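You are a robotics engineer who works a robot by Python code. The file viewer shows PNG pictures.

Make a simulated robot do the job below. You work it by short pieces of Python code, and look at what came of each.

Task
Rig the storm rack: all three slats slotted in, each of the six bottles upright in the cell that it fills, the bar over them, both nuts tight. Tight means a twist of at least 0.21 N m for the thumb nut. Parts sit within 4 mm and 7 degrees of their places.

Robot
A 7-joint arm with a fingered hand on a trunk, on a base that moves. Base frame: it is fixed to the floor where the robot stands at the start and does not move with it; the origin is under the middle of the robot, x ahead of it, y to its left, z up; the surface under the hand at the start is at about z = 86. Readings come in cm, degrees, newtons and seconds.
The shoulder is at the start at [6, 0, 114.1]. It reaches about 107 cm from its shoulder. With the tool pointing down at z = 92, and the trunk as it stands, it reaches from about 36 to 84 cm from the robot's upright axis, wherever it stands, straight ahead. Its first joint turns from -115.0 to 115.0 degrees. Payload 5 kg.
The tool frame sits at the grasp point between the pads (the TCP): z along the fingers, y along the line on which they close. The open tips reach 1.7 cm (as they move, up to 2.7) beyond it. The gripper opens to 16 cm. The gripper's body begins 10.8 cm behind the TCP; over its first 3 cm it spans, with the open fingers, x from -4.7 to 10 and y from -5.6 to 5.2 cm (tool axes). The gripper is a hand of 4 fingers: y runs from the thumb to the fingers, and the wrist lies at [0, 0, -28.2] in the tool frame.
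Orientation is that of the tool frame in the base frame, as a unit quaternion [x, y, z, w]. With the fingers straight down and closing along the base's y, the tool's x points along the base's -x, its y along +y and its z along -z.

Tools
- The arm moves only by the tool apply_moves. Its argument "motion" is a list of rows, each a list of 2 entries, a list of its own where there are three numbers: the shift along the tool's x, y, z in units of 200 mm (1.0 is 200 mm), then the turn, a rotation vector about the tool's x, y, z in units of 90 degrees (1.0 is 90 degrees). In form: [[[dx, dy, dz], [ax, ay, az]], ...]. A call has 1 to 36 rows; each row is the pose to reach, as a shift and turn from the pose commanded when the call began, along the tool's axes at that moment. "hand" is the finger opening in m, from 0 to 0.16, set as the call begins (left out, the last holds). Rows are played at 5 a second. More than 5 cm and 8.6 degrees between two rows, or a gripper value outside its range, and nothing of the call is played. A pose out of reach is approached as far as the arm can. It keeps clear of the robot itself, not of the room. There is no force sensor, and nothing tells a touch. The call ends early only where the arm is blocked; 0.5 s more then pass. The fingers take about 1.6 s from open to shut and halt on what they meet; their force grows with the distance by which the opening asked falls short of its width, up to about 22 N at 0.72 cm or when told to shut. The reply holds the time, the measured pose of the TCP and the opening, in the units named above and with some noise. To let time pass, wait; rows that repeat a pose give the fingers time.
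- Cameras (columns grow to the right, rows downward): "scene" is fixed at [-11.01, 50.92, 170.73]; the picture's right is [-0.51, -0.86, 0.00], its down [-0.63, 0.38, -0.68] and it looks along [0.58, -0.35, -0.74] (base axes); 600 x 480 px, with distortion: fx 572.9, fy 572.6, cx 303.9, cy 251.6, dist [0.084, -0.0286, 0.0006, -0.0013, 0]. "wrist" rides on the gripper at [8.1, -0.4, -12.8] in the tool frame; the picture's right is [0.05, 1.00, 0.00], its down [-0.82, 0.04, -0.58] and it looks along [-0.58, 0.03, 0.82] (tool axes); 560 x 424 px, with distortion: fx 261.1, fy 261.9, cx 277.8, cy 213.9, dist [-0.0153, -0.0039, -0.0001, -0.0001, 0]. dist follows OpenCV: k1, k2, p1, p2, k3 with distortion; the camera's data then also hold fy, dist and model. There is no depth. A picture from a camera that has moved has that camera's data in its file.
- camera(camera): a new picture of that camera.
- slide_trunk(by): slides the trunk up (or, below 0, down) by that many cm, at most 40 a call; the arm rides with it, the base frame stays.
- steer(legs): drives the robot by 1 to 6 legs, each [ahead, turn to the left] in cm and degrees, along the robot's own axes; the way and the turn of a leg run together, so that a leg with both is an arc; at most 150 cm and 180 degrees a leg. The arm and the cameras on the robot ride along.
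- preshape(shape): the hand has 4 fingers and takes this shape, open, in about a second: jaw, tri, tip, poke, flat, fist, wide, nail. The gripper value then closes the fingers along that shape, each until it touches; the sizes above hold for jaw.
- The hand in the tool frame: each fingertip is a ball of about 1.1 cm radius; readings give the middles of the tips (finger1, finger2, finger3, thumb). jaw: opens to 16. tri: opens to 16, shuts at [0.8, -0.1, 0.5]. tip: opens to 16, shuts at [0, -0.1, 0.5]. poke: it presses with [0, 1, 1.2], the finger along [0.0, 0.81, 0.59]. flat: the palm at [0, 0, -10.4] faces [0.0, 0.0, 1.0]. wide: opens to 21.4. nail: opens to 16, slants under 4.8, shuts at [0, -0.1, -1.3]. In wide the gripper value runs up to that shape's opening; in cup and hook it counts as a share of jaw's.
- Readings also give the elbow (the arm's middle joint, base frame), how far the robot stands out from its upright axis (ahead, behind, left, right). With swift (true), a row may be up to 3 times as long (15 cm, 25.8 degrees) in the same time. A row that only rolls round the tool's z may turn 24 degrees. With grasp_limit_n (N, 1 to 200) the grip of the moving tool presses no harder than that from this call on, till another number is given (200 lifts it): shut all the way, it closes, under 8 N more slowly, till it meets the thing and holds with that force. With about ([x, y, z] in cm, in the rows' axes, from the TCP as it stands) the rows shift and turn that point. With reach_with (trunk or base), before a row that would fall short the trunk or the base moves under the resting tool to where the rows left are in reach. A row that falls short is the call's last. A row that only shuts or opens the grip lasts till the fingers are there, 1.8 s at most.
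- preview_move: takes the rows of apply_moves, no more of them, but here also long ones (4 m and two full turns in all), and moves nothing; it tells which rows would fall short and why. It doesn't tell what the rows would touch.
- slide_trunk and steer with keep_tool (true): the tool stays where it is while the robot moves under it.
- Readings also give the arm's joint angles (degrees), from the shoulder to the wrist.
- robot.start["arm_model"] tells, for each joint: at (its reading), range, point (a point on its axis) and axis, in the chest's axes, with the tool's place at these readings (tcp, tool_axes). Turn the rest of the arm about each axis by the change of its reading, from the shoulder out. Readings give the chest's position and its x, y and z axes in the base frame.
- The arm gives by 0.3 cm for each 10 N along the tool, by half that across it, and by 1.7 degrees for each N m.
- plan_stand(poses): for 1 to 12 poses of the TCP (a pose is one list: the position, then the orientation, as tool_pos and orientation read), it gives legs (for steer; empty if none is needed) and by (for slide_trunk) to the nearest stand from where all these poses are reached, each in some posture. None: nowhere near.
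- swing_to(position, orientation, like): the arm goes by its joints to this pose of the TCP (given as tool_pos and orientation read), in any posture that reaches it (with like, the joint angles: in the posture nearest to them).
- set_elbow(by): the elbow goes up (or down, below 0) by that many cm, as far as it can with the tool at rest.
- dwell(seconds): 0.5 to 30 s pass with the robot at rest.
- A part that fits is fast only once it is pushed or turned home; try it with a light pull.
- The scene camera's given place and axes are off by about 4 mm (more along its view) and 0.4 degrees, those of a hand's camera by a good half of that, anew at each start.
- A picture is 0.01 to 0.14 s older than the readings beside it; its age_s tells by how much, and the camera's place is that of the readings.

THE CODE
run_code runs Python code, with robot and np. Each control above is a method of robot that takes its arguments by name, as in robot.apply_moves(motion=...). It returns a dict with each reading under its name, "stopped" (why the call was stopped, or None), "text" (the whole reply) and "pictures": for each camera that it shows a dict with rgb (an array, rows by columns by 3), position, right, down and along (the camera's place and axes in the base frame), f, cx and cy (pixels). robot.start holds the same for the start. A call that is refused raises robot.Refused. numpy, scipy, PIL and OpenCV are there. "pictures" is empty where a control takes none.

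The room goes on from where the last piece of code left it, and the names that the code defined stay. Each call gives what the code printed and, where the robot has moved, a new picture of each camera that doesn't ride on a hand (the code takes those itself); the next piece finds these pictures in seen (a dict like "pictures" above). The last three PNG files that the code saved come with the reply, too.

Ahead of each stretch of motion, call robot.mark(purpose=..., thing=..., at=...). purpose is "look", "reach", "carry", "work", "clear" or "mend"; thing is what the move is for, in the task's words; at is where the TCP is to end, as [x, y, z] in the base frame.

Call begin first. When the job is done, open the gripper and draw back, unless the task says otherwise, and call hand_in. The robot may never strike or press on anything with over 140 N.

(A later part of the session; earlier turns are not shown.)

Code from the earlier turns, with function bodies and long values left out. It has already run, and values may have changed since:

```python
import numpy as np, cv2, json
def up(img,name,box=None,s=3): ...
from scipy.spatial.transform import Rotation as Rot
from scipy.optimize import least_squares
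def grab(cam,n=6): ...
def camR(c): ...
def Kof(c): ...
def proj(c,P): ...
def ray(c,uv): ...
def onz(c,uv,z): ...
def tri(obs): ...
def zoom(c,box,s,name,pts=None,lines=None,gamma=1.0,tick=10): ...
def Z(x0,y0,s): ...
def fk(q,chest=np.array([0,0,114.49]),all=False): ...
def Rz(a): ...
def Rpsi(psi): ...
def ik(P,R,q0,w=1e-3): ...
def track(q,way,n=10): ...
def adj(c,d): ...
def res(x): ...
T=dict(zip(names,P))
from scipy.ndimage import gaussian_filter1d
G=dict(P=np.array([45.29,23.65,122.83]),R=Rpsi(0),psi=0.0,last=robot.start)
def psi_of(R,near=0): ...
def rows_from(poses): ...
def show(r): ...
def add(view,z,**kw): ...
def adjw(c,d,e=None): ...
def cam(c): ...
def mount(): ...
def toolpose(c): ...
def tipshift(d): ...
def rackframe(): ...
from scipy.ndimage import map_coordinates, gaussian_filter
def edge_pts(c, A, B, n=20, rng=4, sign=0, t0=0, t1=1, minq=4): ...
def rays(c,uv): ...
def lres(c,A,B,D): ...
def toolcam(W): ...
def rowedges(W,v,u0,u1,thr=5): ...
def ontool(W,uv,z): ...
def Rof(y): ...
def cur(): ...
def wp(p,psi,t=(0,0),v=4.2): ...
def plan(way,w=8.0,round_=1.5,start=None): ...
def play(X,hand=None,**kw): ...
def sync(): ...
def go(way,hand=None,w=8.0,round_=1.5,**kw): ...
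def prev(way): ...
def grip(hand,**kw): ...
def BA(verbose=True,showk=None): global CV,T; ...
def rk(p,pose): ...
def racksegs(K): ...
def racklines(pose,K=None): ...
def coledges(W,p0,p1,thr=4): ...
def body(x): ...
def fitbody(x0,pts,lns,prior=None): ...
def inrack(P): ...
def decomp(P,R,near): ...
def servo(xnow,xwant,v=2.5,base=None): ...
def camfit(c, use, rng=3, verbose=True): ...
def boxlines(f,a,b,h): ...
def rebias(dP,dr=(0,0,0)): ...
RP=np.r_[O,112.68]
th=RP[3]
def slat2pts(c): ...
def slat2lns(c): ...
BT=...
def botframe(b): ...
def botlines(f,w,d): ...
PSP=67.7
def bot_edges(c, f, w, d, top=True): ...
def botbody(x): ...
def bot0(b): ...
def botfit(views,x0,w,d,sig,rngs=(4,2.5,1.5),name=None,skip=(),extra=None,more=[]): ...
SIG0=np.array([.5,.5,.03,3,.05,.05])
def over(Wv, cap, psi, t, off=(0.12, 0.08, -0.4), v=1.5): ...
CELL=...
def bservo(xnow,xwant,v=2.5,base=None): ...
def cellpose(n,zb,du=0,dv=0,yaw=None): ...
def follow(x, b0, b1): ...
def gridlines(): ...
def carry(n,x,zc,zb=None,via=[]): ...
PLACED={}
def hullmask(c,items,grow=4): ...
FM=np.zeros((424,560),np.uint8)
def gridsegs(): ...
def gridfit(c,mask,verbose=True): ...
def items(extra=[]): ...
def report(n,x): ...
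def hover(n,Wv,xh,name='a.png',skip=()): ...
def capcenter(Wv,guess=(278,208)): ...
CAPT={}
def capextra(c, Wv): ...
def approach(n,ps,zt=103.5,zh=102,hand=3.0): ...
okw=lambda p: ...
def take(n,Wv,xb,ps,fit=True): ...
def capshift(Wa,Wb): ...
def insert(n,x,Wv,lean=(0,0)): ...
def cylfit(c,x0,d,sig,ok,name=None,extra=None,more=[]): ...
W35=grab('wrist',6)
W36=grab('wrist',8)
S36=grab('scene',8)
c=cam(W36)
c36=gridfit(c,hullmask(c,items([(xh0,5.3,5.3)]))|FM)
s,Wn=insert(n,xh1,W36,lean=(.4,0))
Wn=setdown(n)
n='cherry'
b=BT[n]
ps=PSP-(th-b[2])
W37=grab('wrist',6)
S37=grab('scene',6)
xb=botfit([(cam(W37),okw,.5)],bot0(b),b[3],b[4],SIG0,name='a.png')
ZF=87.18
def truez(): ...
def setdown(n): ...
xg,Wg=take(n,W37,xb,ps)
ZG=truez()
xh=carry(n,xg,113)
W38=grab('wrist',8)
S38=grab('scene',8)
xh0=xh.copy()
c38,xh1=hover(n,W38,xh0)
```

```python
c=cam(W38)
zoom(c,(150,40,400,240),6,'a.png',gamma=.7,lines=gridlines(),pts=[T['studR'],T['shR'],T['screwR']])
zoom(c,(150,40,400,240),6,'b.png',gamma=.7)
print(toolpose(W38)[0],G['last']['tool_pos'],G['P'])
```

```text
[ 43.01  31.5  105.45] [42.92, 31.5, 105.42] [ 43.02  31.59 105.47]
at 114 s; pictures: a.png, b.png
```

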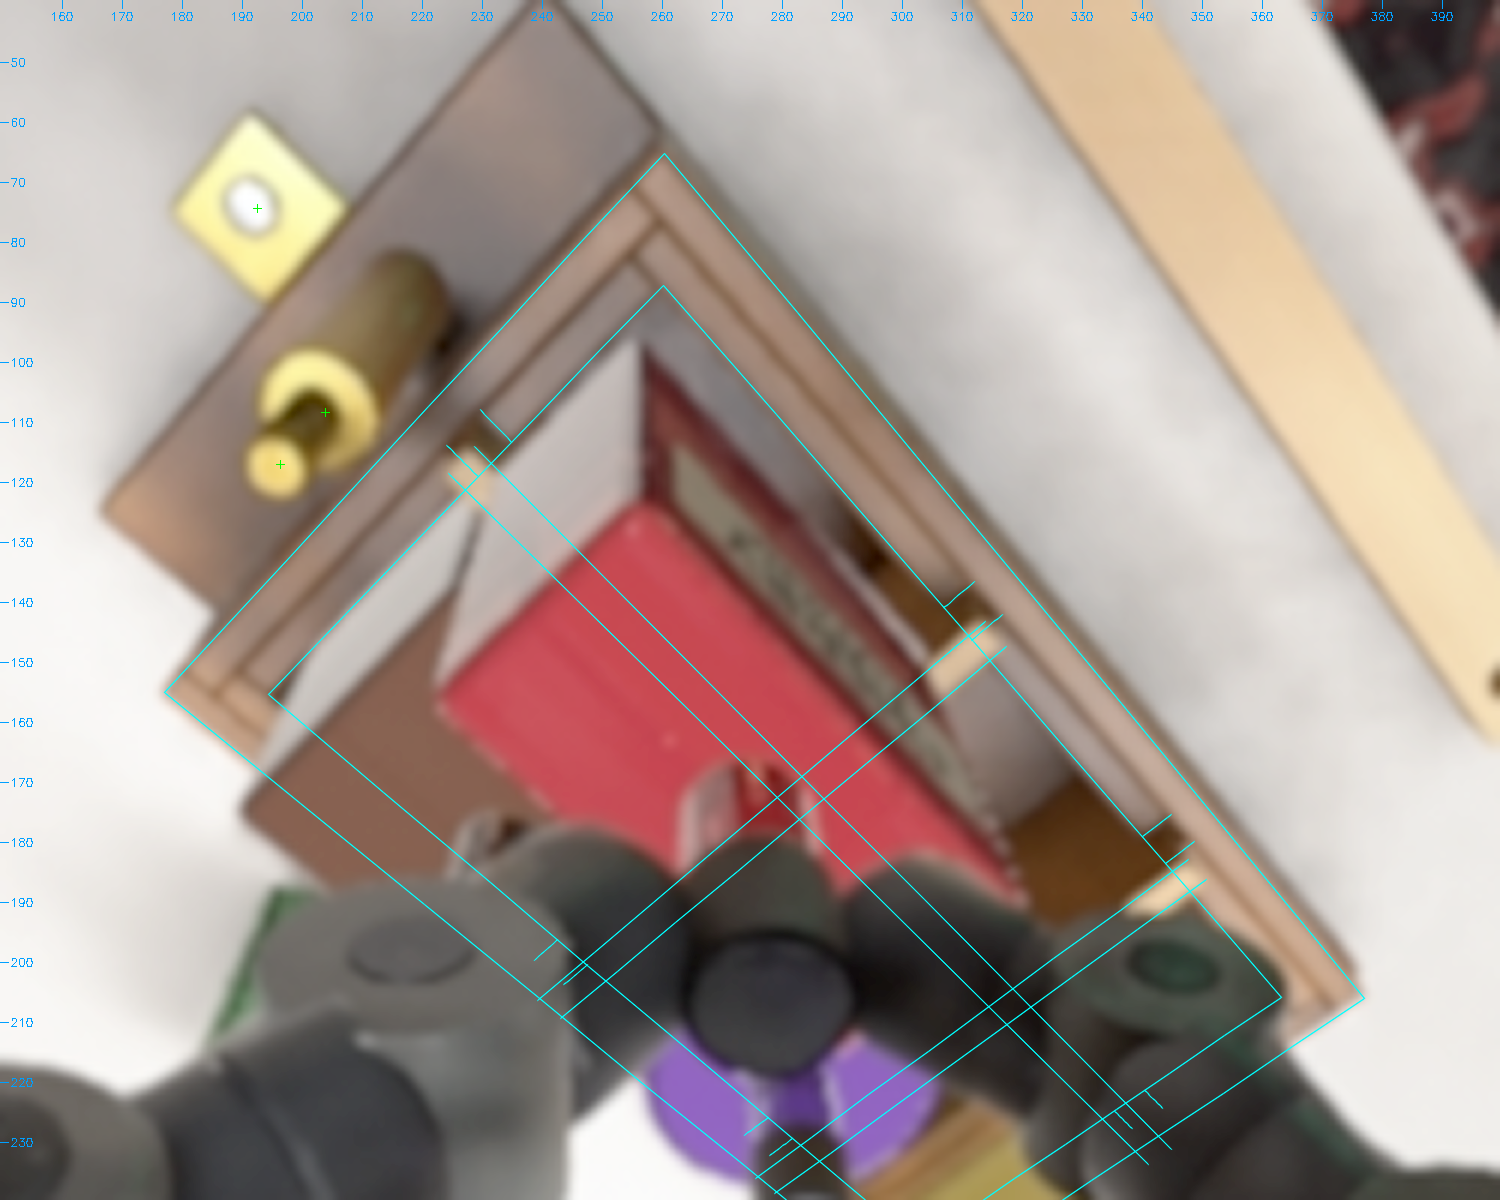

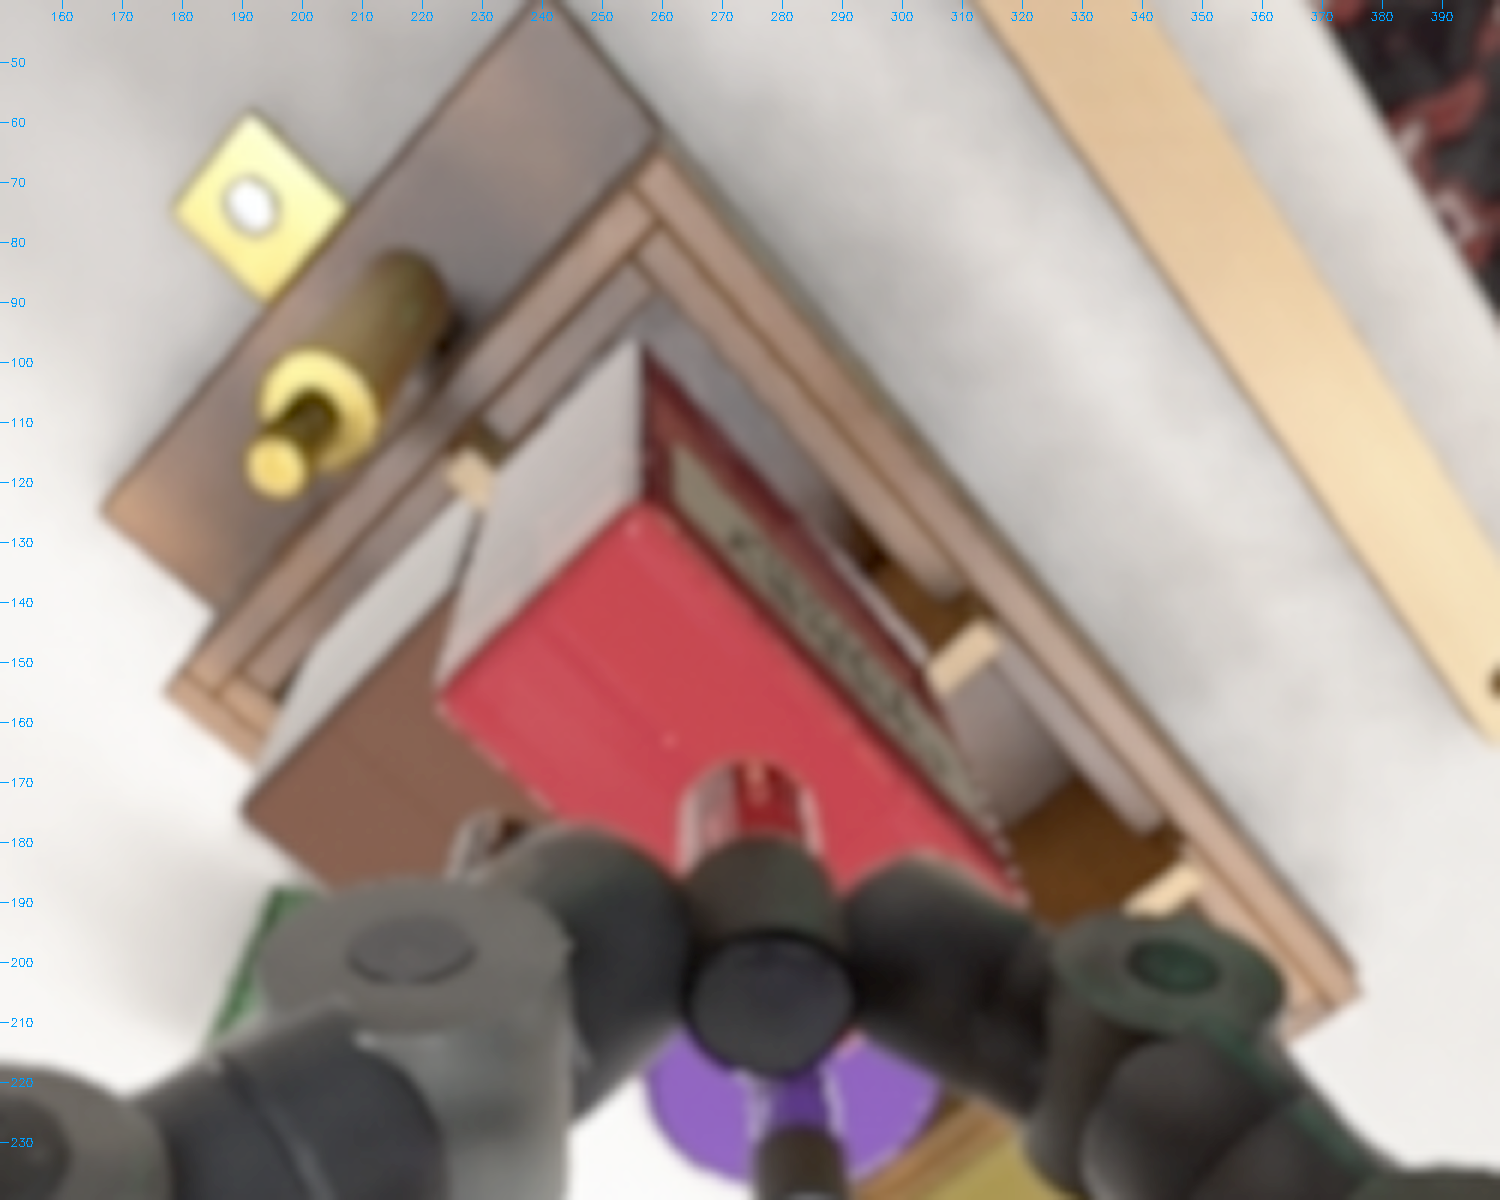

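```python
def ridge_pts(c,A,B,n=24,rng=3,minq=2.0):
    img=c['rgb'].astype(float).mean(2); out=[]
    for t in np.linspace(.03,.97,n):
        P=A*(1-t)+B*t; uv=proj(c,[P,P+1e-2*(B-A)]); d=uv[1]-uv[0]; d/=np.linalg.norm(d); nn=np.array([-d[1],d[0]])
        if not(5<uv[0,0]<555 and 5<uv[0,1]<419): continue
        ss=np.arange(-rng-3,rng+3.01,.25)
        pr=np.mean([map_coordinates(img,[uv[0,1]+ss*nn[1]+o*d[1],uv[0,0]+ss*nn[0]+o*d[0]],order=1,mode='nearest') for o in(-1,0,1)],0)
        m=gaussian_filter1d(pr,3,order=2)*16; i=12+np.argmax(m[12:-12])
        if m[i]<minq or m[i]<m[i-1] or m[i]<m[i+1] or abs(pr[i-9]-pr[i+9])>35: continue
        out.append(uv[0]+nn*(ss[i]+.25*.5*(m[i-1]-m[i+1])/(m[i-1]-2*m[i]+m[i+1])))
    return np.array(out).reshape(-1,2)
def gridfit(c,mask,verbose=True):
    x=np.zeros(9); c0=c; a_,b_=10.05,5.66
    seams=[('sN',rk((-a_,b_),RP),rk((a_,b_),RP)),('sF',rk((-a_,-b_),RP),rk((a_,-b_),RP)),('sR',rk((-a_,-b_),RP),rk((-a_,b_),RP)),('sL',rk((a_,-b_),RP),rk((a_,b_),RP))]
    for rng in (3,1.5):
        c=adj(c0,x[:6]); D=[]
        for k,A,B in seams+gridsegs()[8:]:
            uv=ridge_pts(c,A,B,30,rng) if k[0]=='s' else edge_pts(c,A,B,24,rng,0,.03,.97,8)
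            uv=uv[[mask[int(round(p[1])),int(round(p[0]))]==0 for p in uv]] if len(uv) else uv
            if len(uv): D.append((k,A,B,uv))
        rob=lambda r:r/(1+r*r/2)**.4
        def raw(x):
            cc=adj(c0,x[:6]); sh={'L':Rz(th)@[0,x[6],0],'A':Rz(th)@[x[7],0,0],'B':Rz(th)@[x[8],0,0]}
            return [lres(cc,A+sh.get(k[0],0),B+sh.get(k[0],0),rays(cc,uv)) for k,A,B,uv in D]
        x=least_squares(lambda x:np.concatenate([x[:3]/.1,x[3:6]/.07,x[6:]/.04]+[rob(e/.6) for e in raw(x)]),x).x
    if verbose: print('grid',x,' | '.join('%s:%d %.1f/%.1f'%(q[0],len(e),np.median(e),e.std()) for e,q in zip(raw(x),D)))
    return adj(c0,x[:6])
def inhand(x,ca,cb):
    # body pose x seen from camera ca, carried rigidly to camera cb
    _,R1,t1=botbody(x); D=camR(cb).T@camR(ca); e=Rot.from_matrix(D@R1).as_euler('ZYX',degrees=True)
    return np.r_[D@(t1-ca['position'])+cb['position'],e]
def hover(n,Wv,xgf,Wg,name='a.png',skip=()):
    w,d=BT[n][3:5]; c=cam(Wv); c=gridfit(c,hullmask(c,items([(inhand(xgf,cam(Wg),c),w,d)]),3)|FM)
    x0=inhand(xgf,cam(Wg),c); report('as gripped: '+'' and n,x0)
    return c,botfit([(c,okw,.5)],x0,w,d,np.array([.15,.15,.06,2,.8,.8]),rngs=(2.5,2,1.5),name=name,more=gridlines(),skip=skip,extra=capextra(c,Wv))
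xgf=botfit([(cam(Wg),okw,.5)],[64.44,33.85,98.35,53.4,0,0],b[3],b[4],np.array([.15,.15,.03,2,.1,.1]),skip=[(0,'t2')])
CAPT['mid']=camR(cam(Wg))@(botbody(xgf)[0]((0,0,-.9))-cam(Wg)['position'])
c38,xh1=hover(n,W38,xgf,Wg,skip=[(0,'t2')]); report(n,xh1)
```

```text
bottle [64.48 33.71 98.35 53.1   0.1  -0.01 -0.06] sd [0.03 0.02 0.03 0.38 0.08 0.1 ]
   0t0:2 0.0/0.0 | 0v0:5 0.4/0.3 | 0b2:12 -0.1/0.2 | 0v2:8 0.1/0.6 | 0t3:11 -0.1/0.1 | 0b3:8 0.4/0.2
grid [-0.04 -0.03  0.04 -0.    0.01 -0.03  0.   -0.03  0.  ] sN:19 -0.0/0.1 | sF:1 0.3/0.0 | sR:28 0.0/0.2 | A-:2 -0.3/0.0 | A+:1 -0.6/0.0
cherry bottom off cell [-0.33 -0.1 ] above floor 6.57 shoulder off [-0.33 -0.09] yaw off -0.16 lean [ 0.01 -0.06]
bottle [ 42.96  31.42 105.88 113.06   0.57  -0.03  -0.05] sd [0.04 0.03 0.04 0.43 0.13 0.28]
   0t0:2 0.1/0.2 | 0v0:9 0.4/1.0 | 0b2:12 0.0/0.6 | 0v2:8 -0.4/0.7 | 0t3:11 -0.0/0.1 | 0b3:8 -0.0/0.1
cherry bottom off cell [-0.4  -0.11] above floor 6.57 shoulder off [-0.32 -0.1 ] yaw off 0.38 lean [ 0.57 -0.03]
at 114 s; pictures: a.png
```

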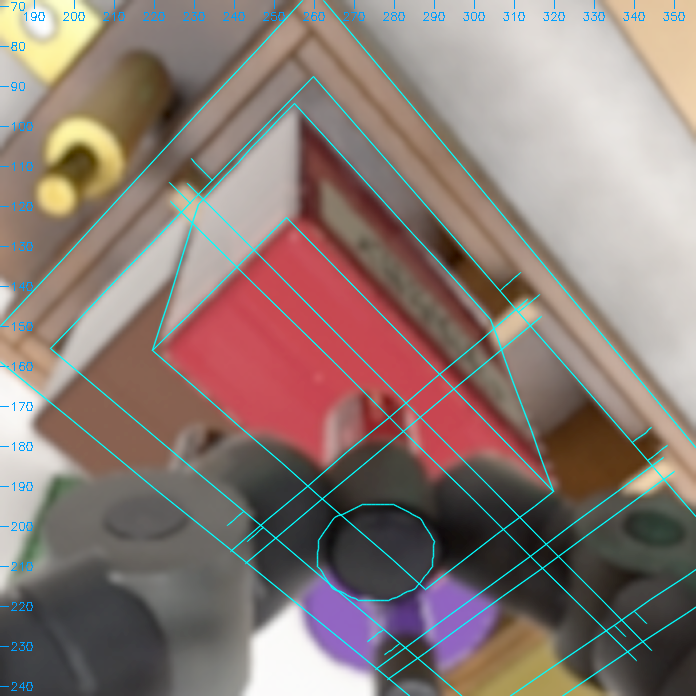

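```python
z6=Z(150,40,6)
for p in [(641,336),(570,405),(497,478),(715,418),(800,510),(880,598),(935,655)]: print(p,inrack(onz(c38,z6(*p),93.56))[:2])
print('cell u',-9.36,-2.09,'v',1.36,4.98,'wanted edges',CELL[n][0]-b[3]/2,CELL[n][1]+b[4]/2)
print('cap',inrack(onz(c38,z6(771,1000),105.88))[:2]-CELL[n])
print('shoulder corners',[inrack(onz(c38,z6(*p),105.88-4))[:2] for p in [(433,703),(642,498)]])
cS=cam(S38); z=Z(130,220,6); print('scene bottom corner',inrack(onz(cS,z(571,653),93.56))[:2])
```

```text
(641, 336) [-9.38  4.62]
(570, 405) [-9.42  3.16]
(497, 478) [-9.44  1.58]
(715, 418) [-7.81  4.62]
(800, 510) [-5.91  4.65]
(880, 598) [-3.98  4.67]
(935, 655) [-2.62  4.72]
cell u -9.36 -2.09 v 1.36 4.98 wanted edges -9.125 4.73
cap [-0.22  0.04]
shoulder corners [array([-9.31,  1.53]), array([-9.31,  4.76])]
scene bottom corner [-2.51  4.34]
at 114 s; pictures: none, as the robot has not moved
```

```python
xh1=cellpose(n,93.56,-.29,-.07,th+.4)
s,Wn=insert(n,xh1,W38)
assert abs(s[0])<=1 and abs(s[1])<=1
Wn=setdown(n); print(capshift(W38,Wn))
n='mint'; b=BT[n]; ps=PSP-(th-b[2]); r=approach(n,ps)
W39=grab('wrist',6); S39=grab('scene',6)
xb=botfit([(cam(W39),okw,.5)],bot0(b),b[3],b[4],SIG0,name='a.png',skip=[(0,'t2')])
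zoom(cam(S39),(90,200,290,400),5,'c.png',gamma=.7,lines=sum([botlines(botbody(x)[0],*BT[k][3:5]) for k,x in PLACED.items() if k=='cherry'],[]))
```

```text
t 115.7 rows 6 stopped None pos [ 42.75  31.78 102.17] err [-0.09 -0.05  0.02] rot err(tool) [ 0.09  0.16 -0.03] w 1.27 q [-23.1, 18.0, 18.9, 109.0, -21.6, 65.0, -131.1]
cap shift (np.int64(0), np.int64(0), 0.93)
t 117.1 rows 5 stopped None pos [42.8  32.01 99.05] err [-0.04  0.18  0.04] rot err(tool) [ 0.14  0.06 -0.07] w 1.27 q [-23.5, 20.6, 18.8, 110.4, -21.2, 60.1, -128.7]
t 118.6 rows 1 stopped None pos [42.84 31.9  98.89] err [ 0.    0.07 -0.12] rot err(tool) [ 0.09  0.12 -0.06] w 3.01 q [-23.5, 20.7, 18.8, 110.5, -21.2, 60.0, -128.6]
(np.int64(0), np.int64(1), 0.89)
t 121.4 rows 12 stopped None pos [ 56.13  40.07 102.12] err [-0.04  0.17  0.12] rot err(tool) [ 0.17  0.32 -0.14] w 3.01 q [-33.6, 36.8, 5.9, 78.3, -22.2, 75.5, -82.1]
bottle [56.17 39.84 98.36 51.71  0.01  0.01  0.09] sd [0.02 0.01 0.03 0.48 0.05 0.05]
   0t0:8 0.1/0.2 | 0v0:6 0.7/0.5 | 0t1:3 0.3/0.1 | 0b2:12 0.1/0.3 | 0v2:8 -0.7/0.7 | 0t3:9 0.0/0.2 | 0b3:7 0.4/0.4
at 121 s; pictures: scene, b.png, a.png, c.png
```

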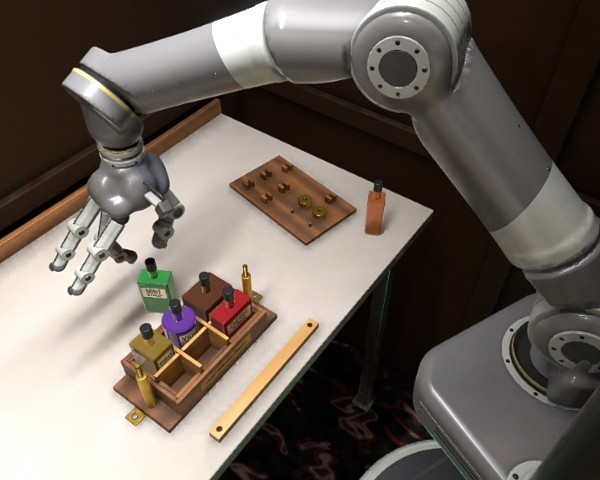

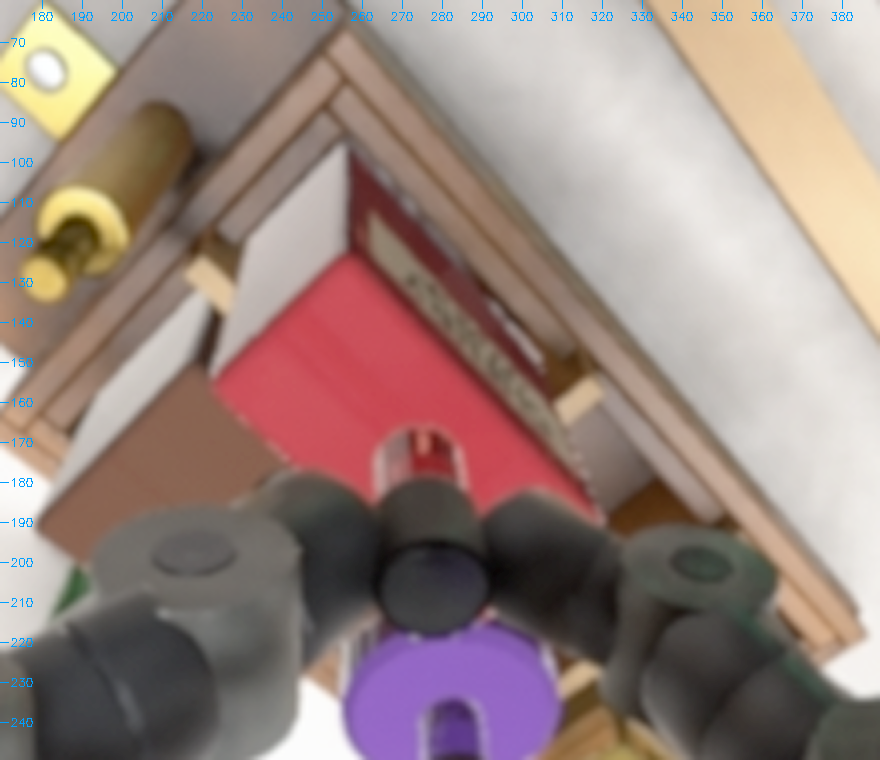

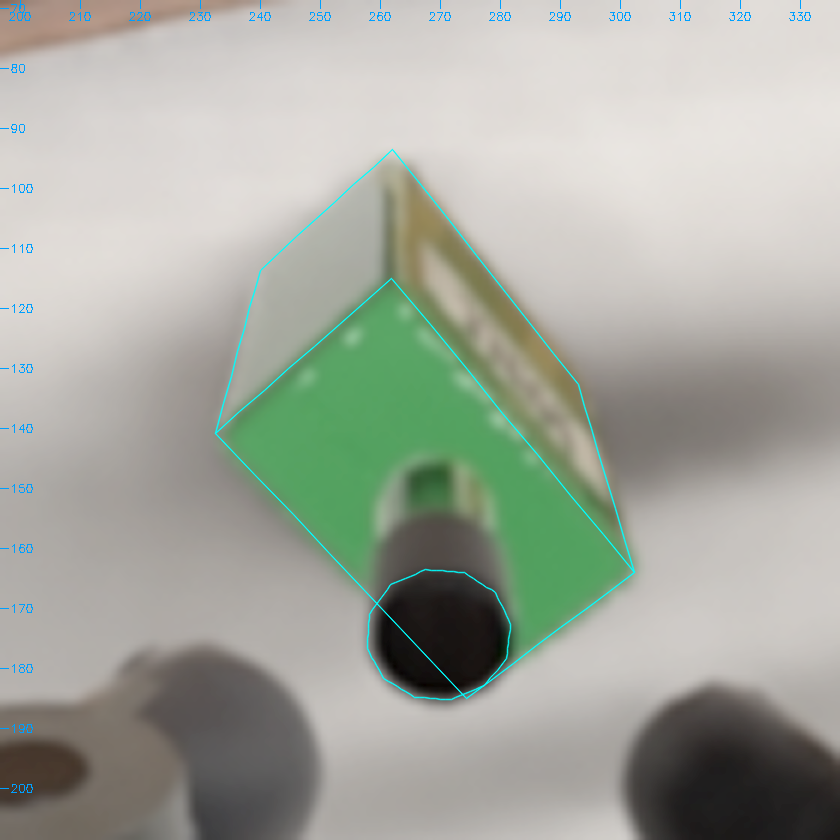

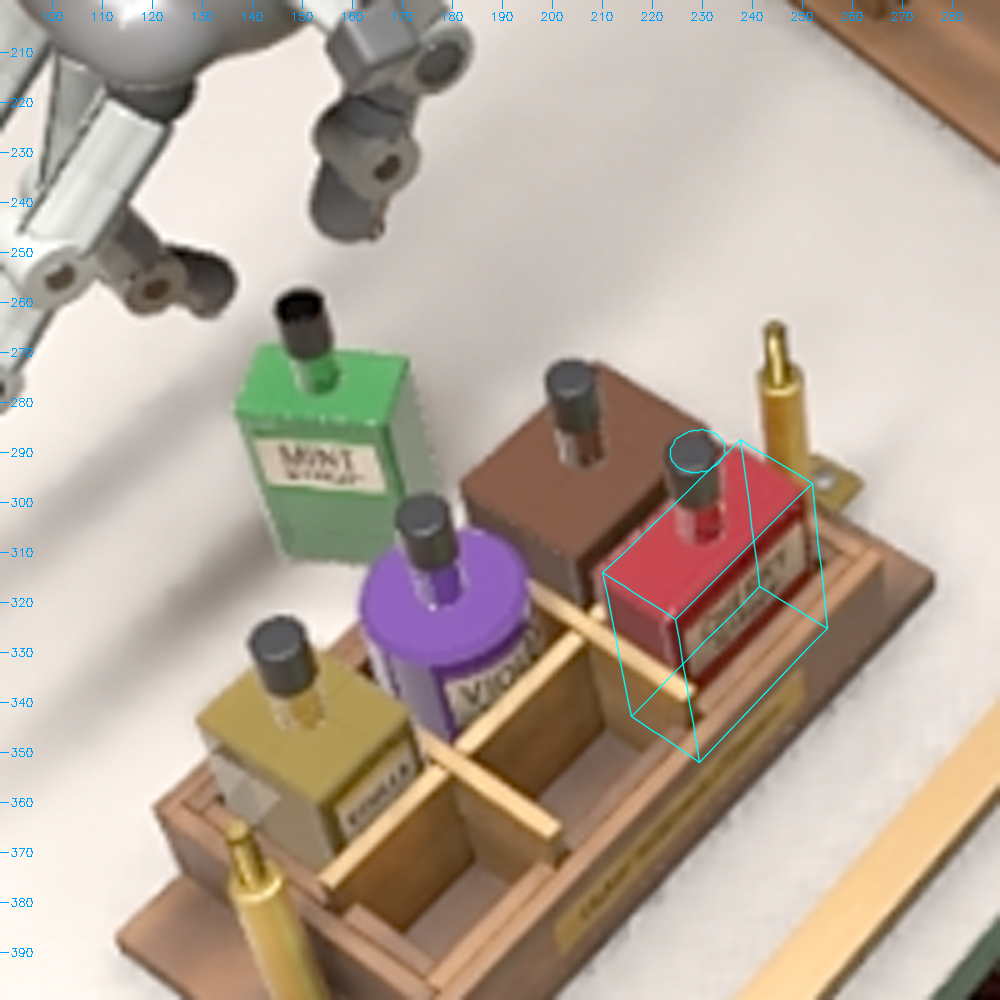

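```python
def take(n,Wv,xb,ps,skip=[(0,'t2')]):
    global ZG
    b=BT[n]; y2=over(Wv,xb[:3],ps,(-3,0),off=(.08,.08,-.4),v=1.3); y1=y2.copy(); y1[2]+=1.8
    go([y1,y2],round_=1.2); r=grip(0); print(r['fingertips'])
    Wg=grab('wrist',4); c=cam(Wg); ZG=truez()
    x=botfit([(c,okw,.5)],xb,b[3],b[4],np.array([.2,.2,.03,2,.1,.1]),name='g.png',skip=skip)
    CAPT['mid']=camR(c)@(botbody(x)[0]((0,0,-.9))-c['position'])
    assert 1.1<r['width']<1.8,'odd width'
    xc=x.copy(); xc[:3]-=toolpose(Wg)[0]-G['P']
    return xc,x,Wg
b[3:5]=[5.28,3.14]
xg,xgf,Wg=take(n,W39,xb,ps)
xh=carry(n,xg,113)
W40=grab('wrist',8); S40=grab('scene',8)
c40,xh1=hover(n,W40,xgf,Wg,skip=[(0,'t2')]); report(n,xh1); print(capshift(Wg,W40))
zoom(c40,(190,60,360,230),6,'b.png',gamma=.7)
```

```text
t 122.7 rows 5 stopped None pos [56.24 39.63 97.81] err [-0.05 -0.01 -0.02] rot err(tool) [ 0.21  0.37 -0.03] w 3.01 q [-32.9, 39.1, 6.2, 80.8, -20.6, 69.5, -80.4]
t 124.4 rows 1 stopped None pos [56.24 39.63 97.8 ] err [-0.05 -0.   -0.03] rot err(tool) [ 0.19  0.33 -0.03] w 1.34 q [-32.9, 39.1, 6.2, 80.9, -20.6, 69.4, -80.4]
[[3.0, 11.31, -0.61], [-0.04, 1.77, 0.61], [-3.01, 11.35, -0.57], [0.02, -1.54, 0.32]]
bottle [56.   39.82 98.35 52.47 -0.12  0.02 -0.03] sd [0.03 0.02 0.03 0.44 0.08 0.09]
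   0t0:1 0.1/0.0 | 0v0:8 0.1/0.2 | 0b2:12 -0.0/0.1 | 0v2:10 0.1/0.8 | 0t3:11 0.2/0.1 | 0b3:8 -0.3/0.2
t 128.8 rows 20 stopped None pos [ 40.34  38.3  105.25] err [ 0.03  0.01 -0.06] rot err(tool) [-0.05 -0.01  0.02] w 1.33 q [-32.2, 19.2, 17.6, 101.9, -23.3, 71.5, -128.9]
grid [-0.04  0.06  0.11  0.03  0.01 -0.01 -0.    0.02  0.  ] sN:28 -0.0/0.2 | sR:5 0.0/0.1 | sL:4 -0.6/0.2 | A-:3 0.1/0.5 | A+:1 -0.0/0.0 | B-:1 0.2/0.0 | B+:1 -0.0/0.0
mint bottom off cell [ 0.17 -0.03] above floor 6.6 shoulder off [ 0.1  -0.02] yaw off -0.08 lean [-0.45 -0.05]
bottle [ 40.01  38.26 105.91 113.05  -0.14   0.2   -0.01] sd [0.04 0.03 0.04 0.52 0.13 0.23]
   0t0:1 0.4/0.0 | 0v0:9 0.1/0.6 | 0b2:9 0.1/0.5 | 0v2:8 -0.3/0.7 | 0t3:11 0.0/0.1 | 0b3:8 -0.0/0.1
mint bottom off cell [0.11 0.03] above floor 6.6 shoulder off [ 0.09 -0.  ] yaw off 0.37 lean [-0.14  0.2 ]
(np.int64(1), np.int64(-1), 0.77)
at 129 s; pictures: scene, g.png, a.png, b.png
```

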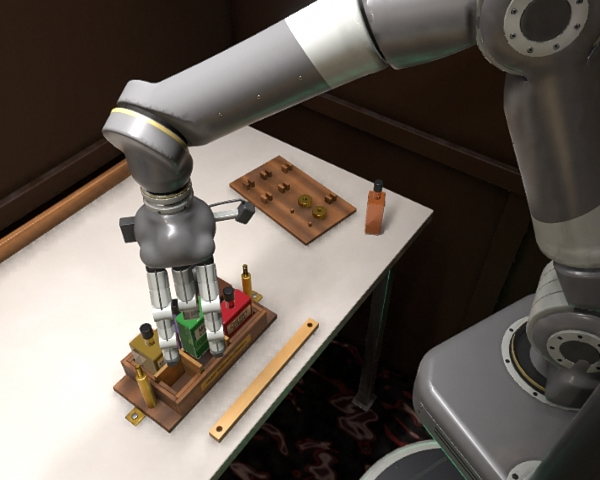

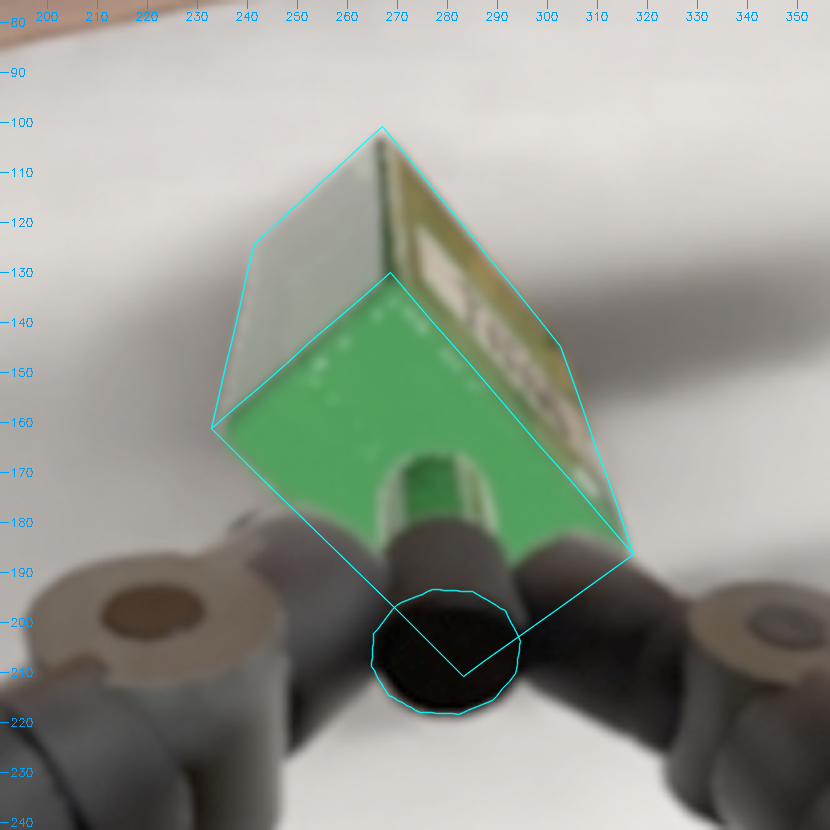

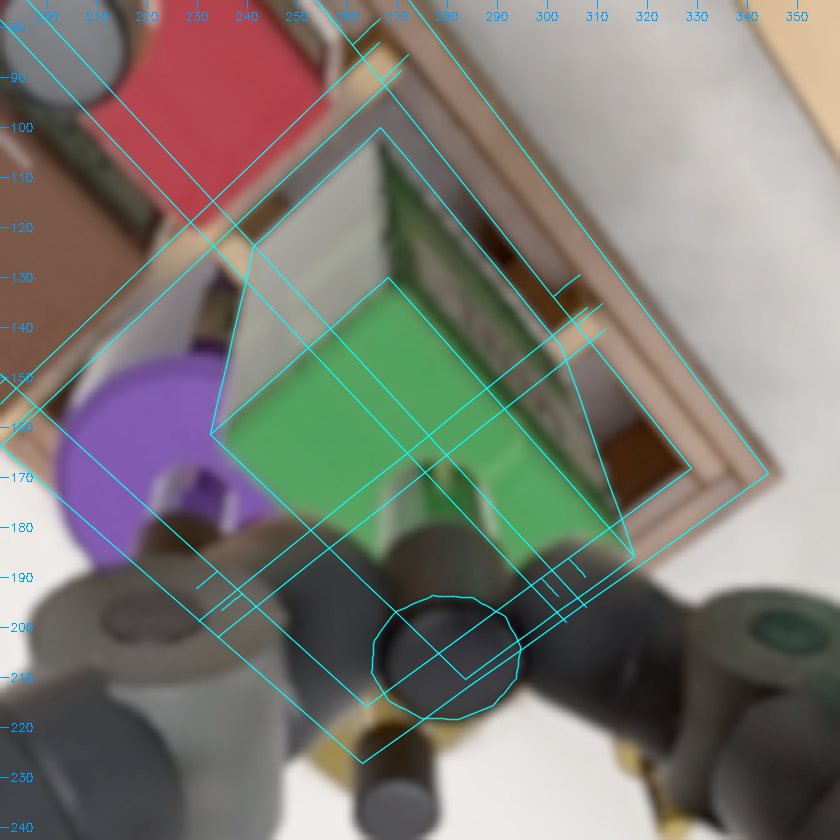

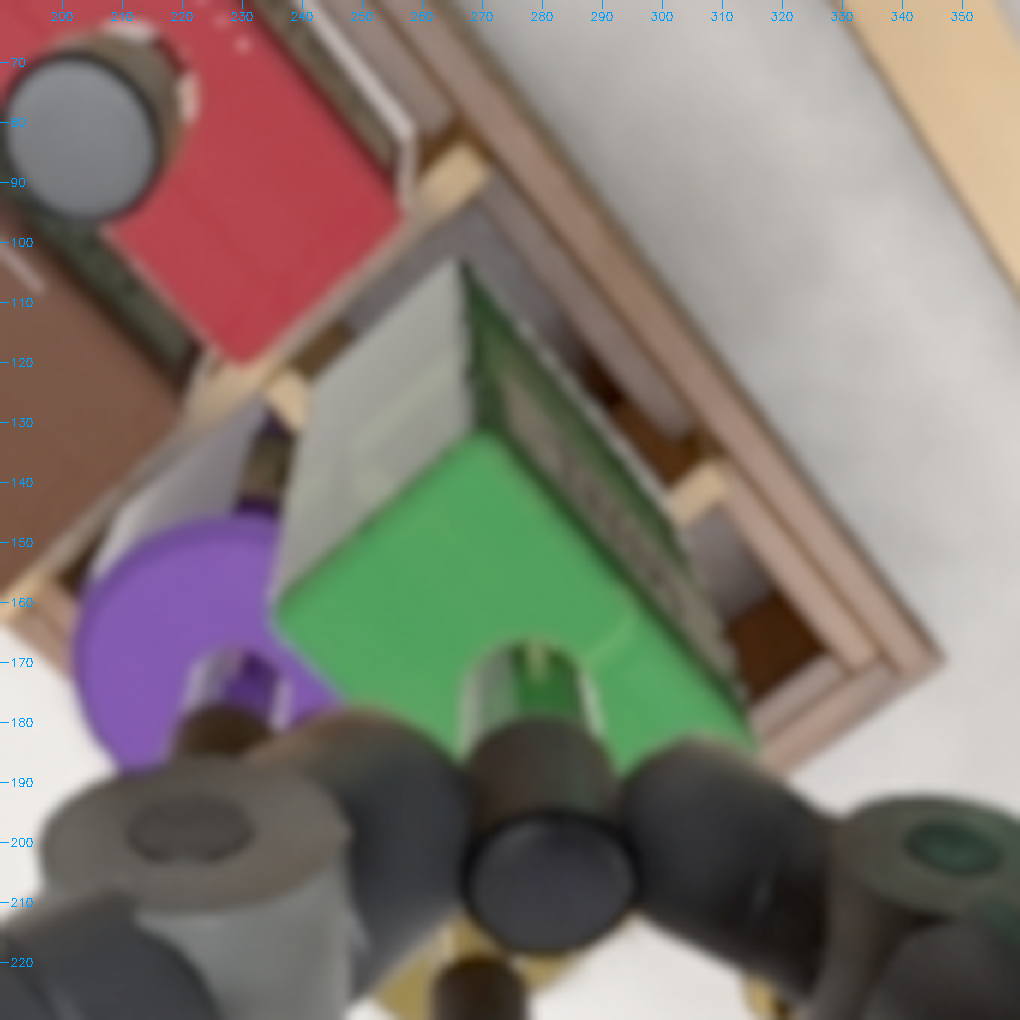

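```python
s,Wn=insert(n,xh1,W40)
assert abs(s[0])<=1 and abs(s[1])<=1
Wn=setdown(n); print(capshift(W40,Wn))
n='orange'; b=BT[n]; ps=-22.3-(th-b[2]); r=approach(n,ps)
W41=grab('wrist',6); S41=grab('scene',6)
xb=botfit([(cam(W41),okw,.5)],bot0(b),b[3],b[4],SIG0,name='a.png')
zoom(cam(S41),(90,230,290,430),5,'c.png',gamma=.7,lines=sum([botlines(botbody(x)[0],*BT[k][3:5]) for k,x in PLACED.items() if k=='mint'],[]))
```

```text
t 130.2 rows 6 stopped None pos [ 40.29  38.28 101.91] err [-0.08  0.09 -0.04] rot err(tool) [-0.04 -0.1  -0.38] w 1.33 q [-32.2, 21.4, 17.6, 104.2, -22.4, 66.2, -126.6]
cap shift (np.int64(0), np.int64(1), 0.77)
t 131.3 rows 4 stopped None pos [40.23 38.06 98.96] err [-0.15 -0.13 -0.05] rot err(tool) [-0.04 -0.01 -0.3 ] w 1.33 q [-32.2, 23.7, 17.4, 105.8, -22.0, 61.7, -124.8]
t 132.8 rows 1 stopped None pos [40.29 38.18 98.97] err [-0.09 -0.02 -0.04] rot err(tool) [ 0.04 -0.02 -0.26] w 3.05 q [-32.2, 23.7, 17.5, 105.8, -21.9, 61.6, -124.6]
(np.int64(0), np.int64(1), 0.73)
t 136.9 rows 16 stopped None pos [ 52.78  -5.01 101.81] err [ 0.02  0.1  -0.19] rot err(tool) [-0.14  0.05  0.08] w 3.04 q [3.0, 14.9, -5.7, 112.6, -11.3, 62.6, -123.9]
bottle [ 52.74  -5.19  98.35 140.12  -0.     0.01   0.04] sd [0.02 0.01 0.03 0.52 0.05 0.05]
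   0t0:5 -0.4/0.3 | 0t1:6 0.6/0.4 | 0b1:7 0.3/0.7 | 0v1:7 -0.3/0.1 | 0t2:12 -0.2/0.3 | 0b2:9 -0.1/0.4 | 0t3:5 0.5/0.2 | 0v3:7 0.0/0.3
at 137 s; pictures: scene, b.png, a.png, c.png
```

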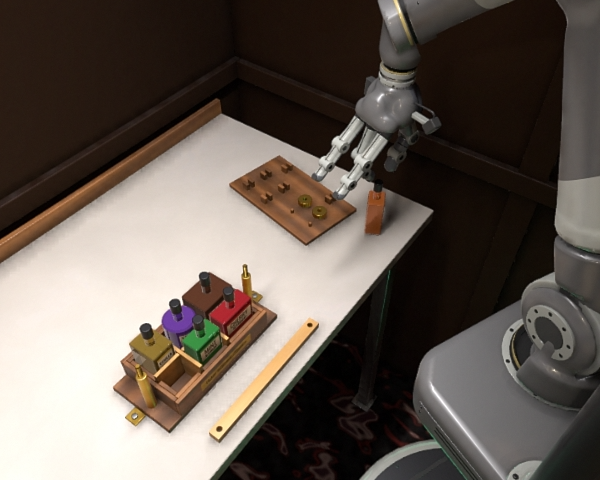

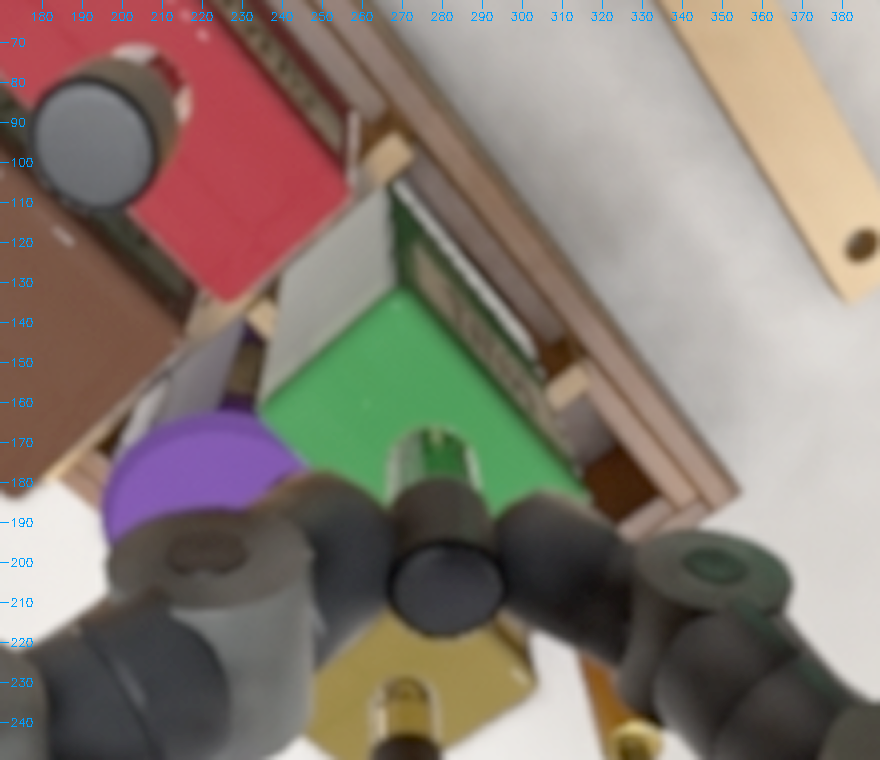

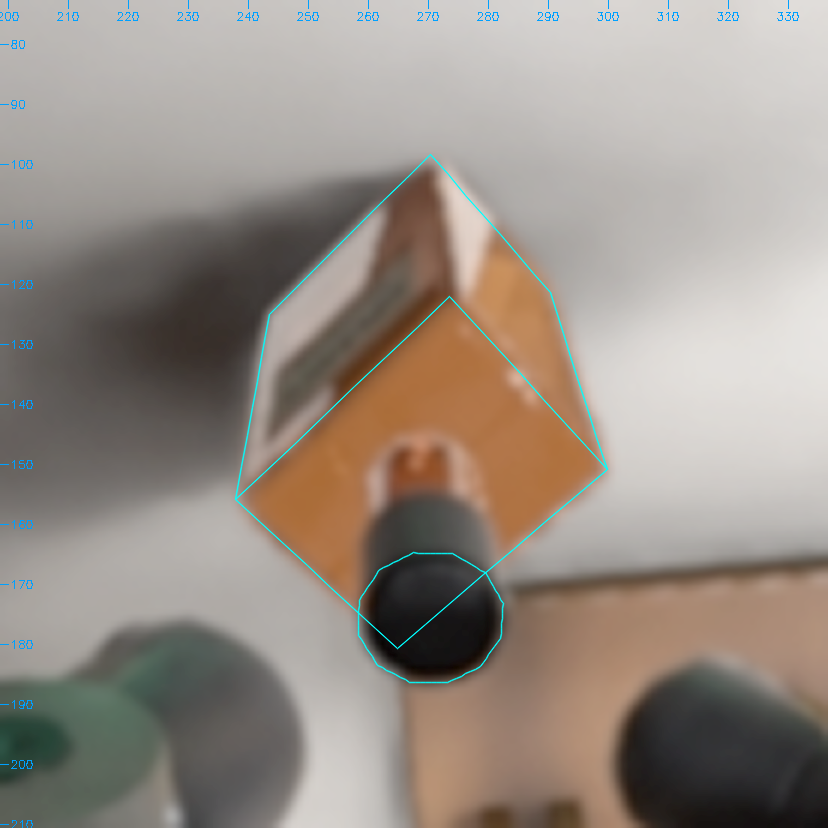

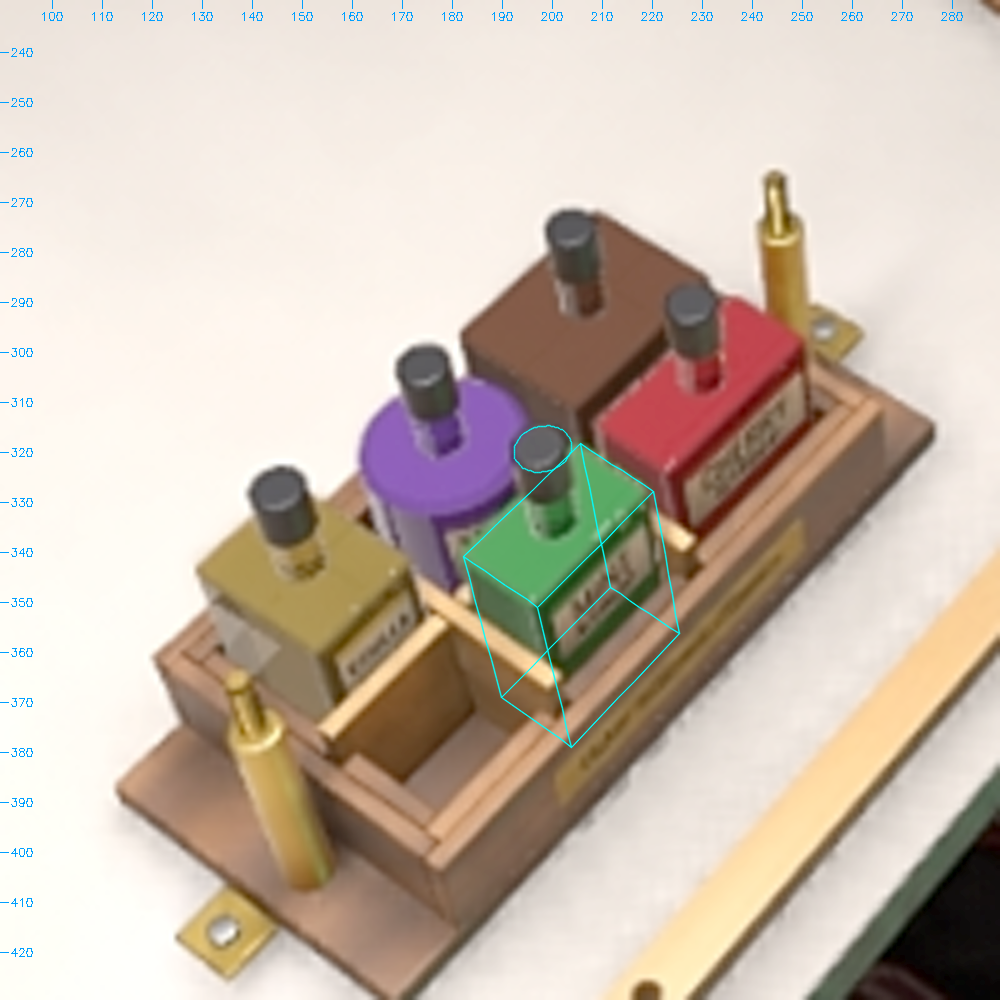

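```python
b[3:5]=[4.02,3.15]
xg,xgf,Wg=take(n,W41,xb,ps,skip=[])
xh=carry(n,xg,113)
W42=grab('wrist',8); S42=grab('scene',8)
c42,xh1=hover(n,W42,xgf,Wg); report(n,xh1); print(capshift(Wg,W42))
zoom(cam(S42),(110,260,250,420),6,'b.png',gamma=.7,lines=botlines(botbody(xh1)[0],b[3],b[4]))
```

```text
t 138.4 rows 5 stopped None pos [52.71 -5.33 98.28] err [-0.1   0.01  0.14] rot err(tool) [-0.08  0.    0.02] w 3.04 q [1.4, 18.2, -7.9, 114.6, -7.7, 56.6, -124.0]
t 139.9 rows 1 stopped None pos [52.63 -5.33 98.14] err [-0.18  0.02  0.  ] rot err(tool) [-0.13  0.05  0.02] w 1.35 q [1.4, 18.3, -7.9, 114.6, -7.6, 56.4, -124.0]
[[3.06, 10.68, -0.09], [-0.08, 1.56, 0.65], [-2.92, 11.16, -0.41], [-0.02, -1.77, 0.25]]
bottle [ 52.68  -5.34  98.36 139.69   0.04   0.08  -0.01] sd [0.03 0.02 0.03 0.52 0.09 0.09]
   0t0:1 -0.4/0.0 | 0t1:8 0.1/0.6 | 0b1:7 0.0/0.2 | 0v1:10 0.0/0.3 | 0t2:10 -0.3/0.5 | 0b2:10 0.1/0.3 | 0v3:9 -0.2/0.5
t 145.5 rows 26 stopped None pos [ 37.7   43.49 105.67] err [-0.07 -0.    0.03] rot err(tool) [-0.1  -0.1  -0.25] w 1.35 q [-37.6, 19.7, 19.4, 101.1, -25.3, 67.3, -27.3]
grid [-0.09  0.13 -0.02  0.03  0.02 -0.   -0.    0.   -0.  ] sN:26 -0.0/0.2 | sL:28 -0.0/0.1 | A-:1 0.0/0.0 | B-:1 -0.0/0.0
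orange bottom off cell [0.17 0.07] above floor 6.56 shoulder off [0.18 0.09] yaw off 0.26 lean [ 0.1  -0.09]
bottle [ 37.65  43.58 105.86 115.81  -0.06  -0.02  -0.07] sd [0.03 0.02 0.04 0.52 0.15 0.15]
   0t1:11 -0.1/0.5 | 0b1:8 -0.0/0.1 | 0v1:9 0.0/0.9 | 0t2:10 0.1/0.2 | 0b2:7 0.0/0.3 | 0v3:9 0.4/0.9
orange bottom off cell [0.19 0.1 ] above floor 6.55 shoulder off [0.18 0.1 ] yaw off 3.13 lean [-0.06 -0.02]
(np.int64(-1), np.int64(-1), 0.77)
at 146 s; pictures: scene, g.png, a.png, b.png
```

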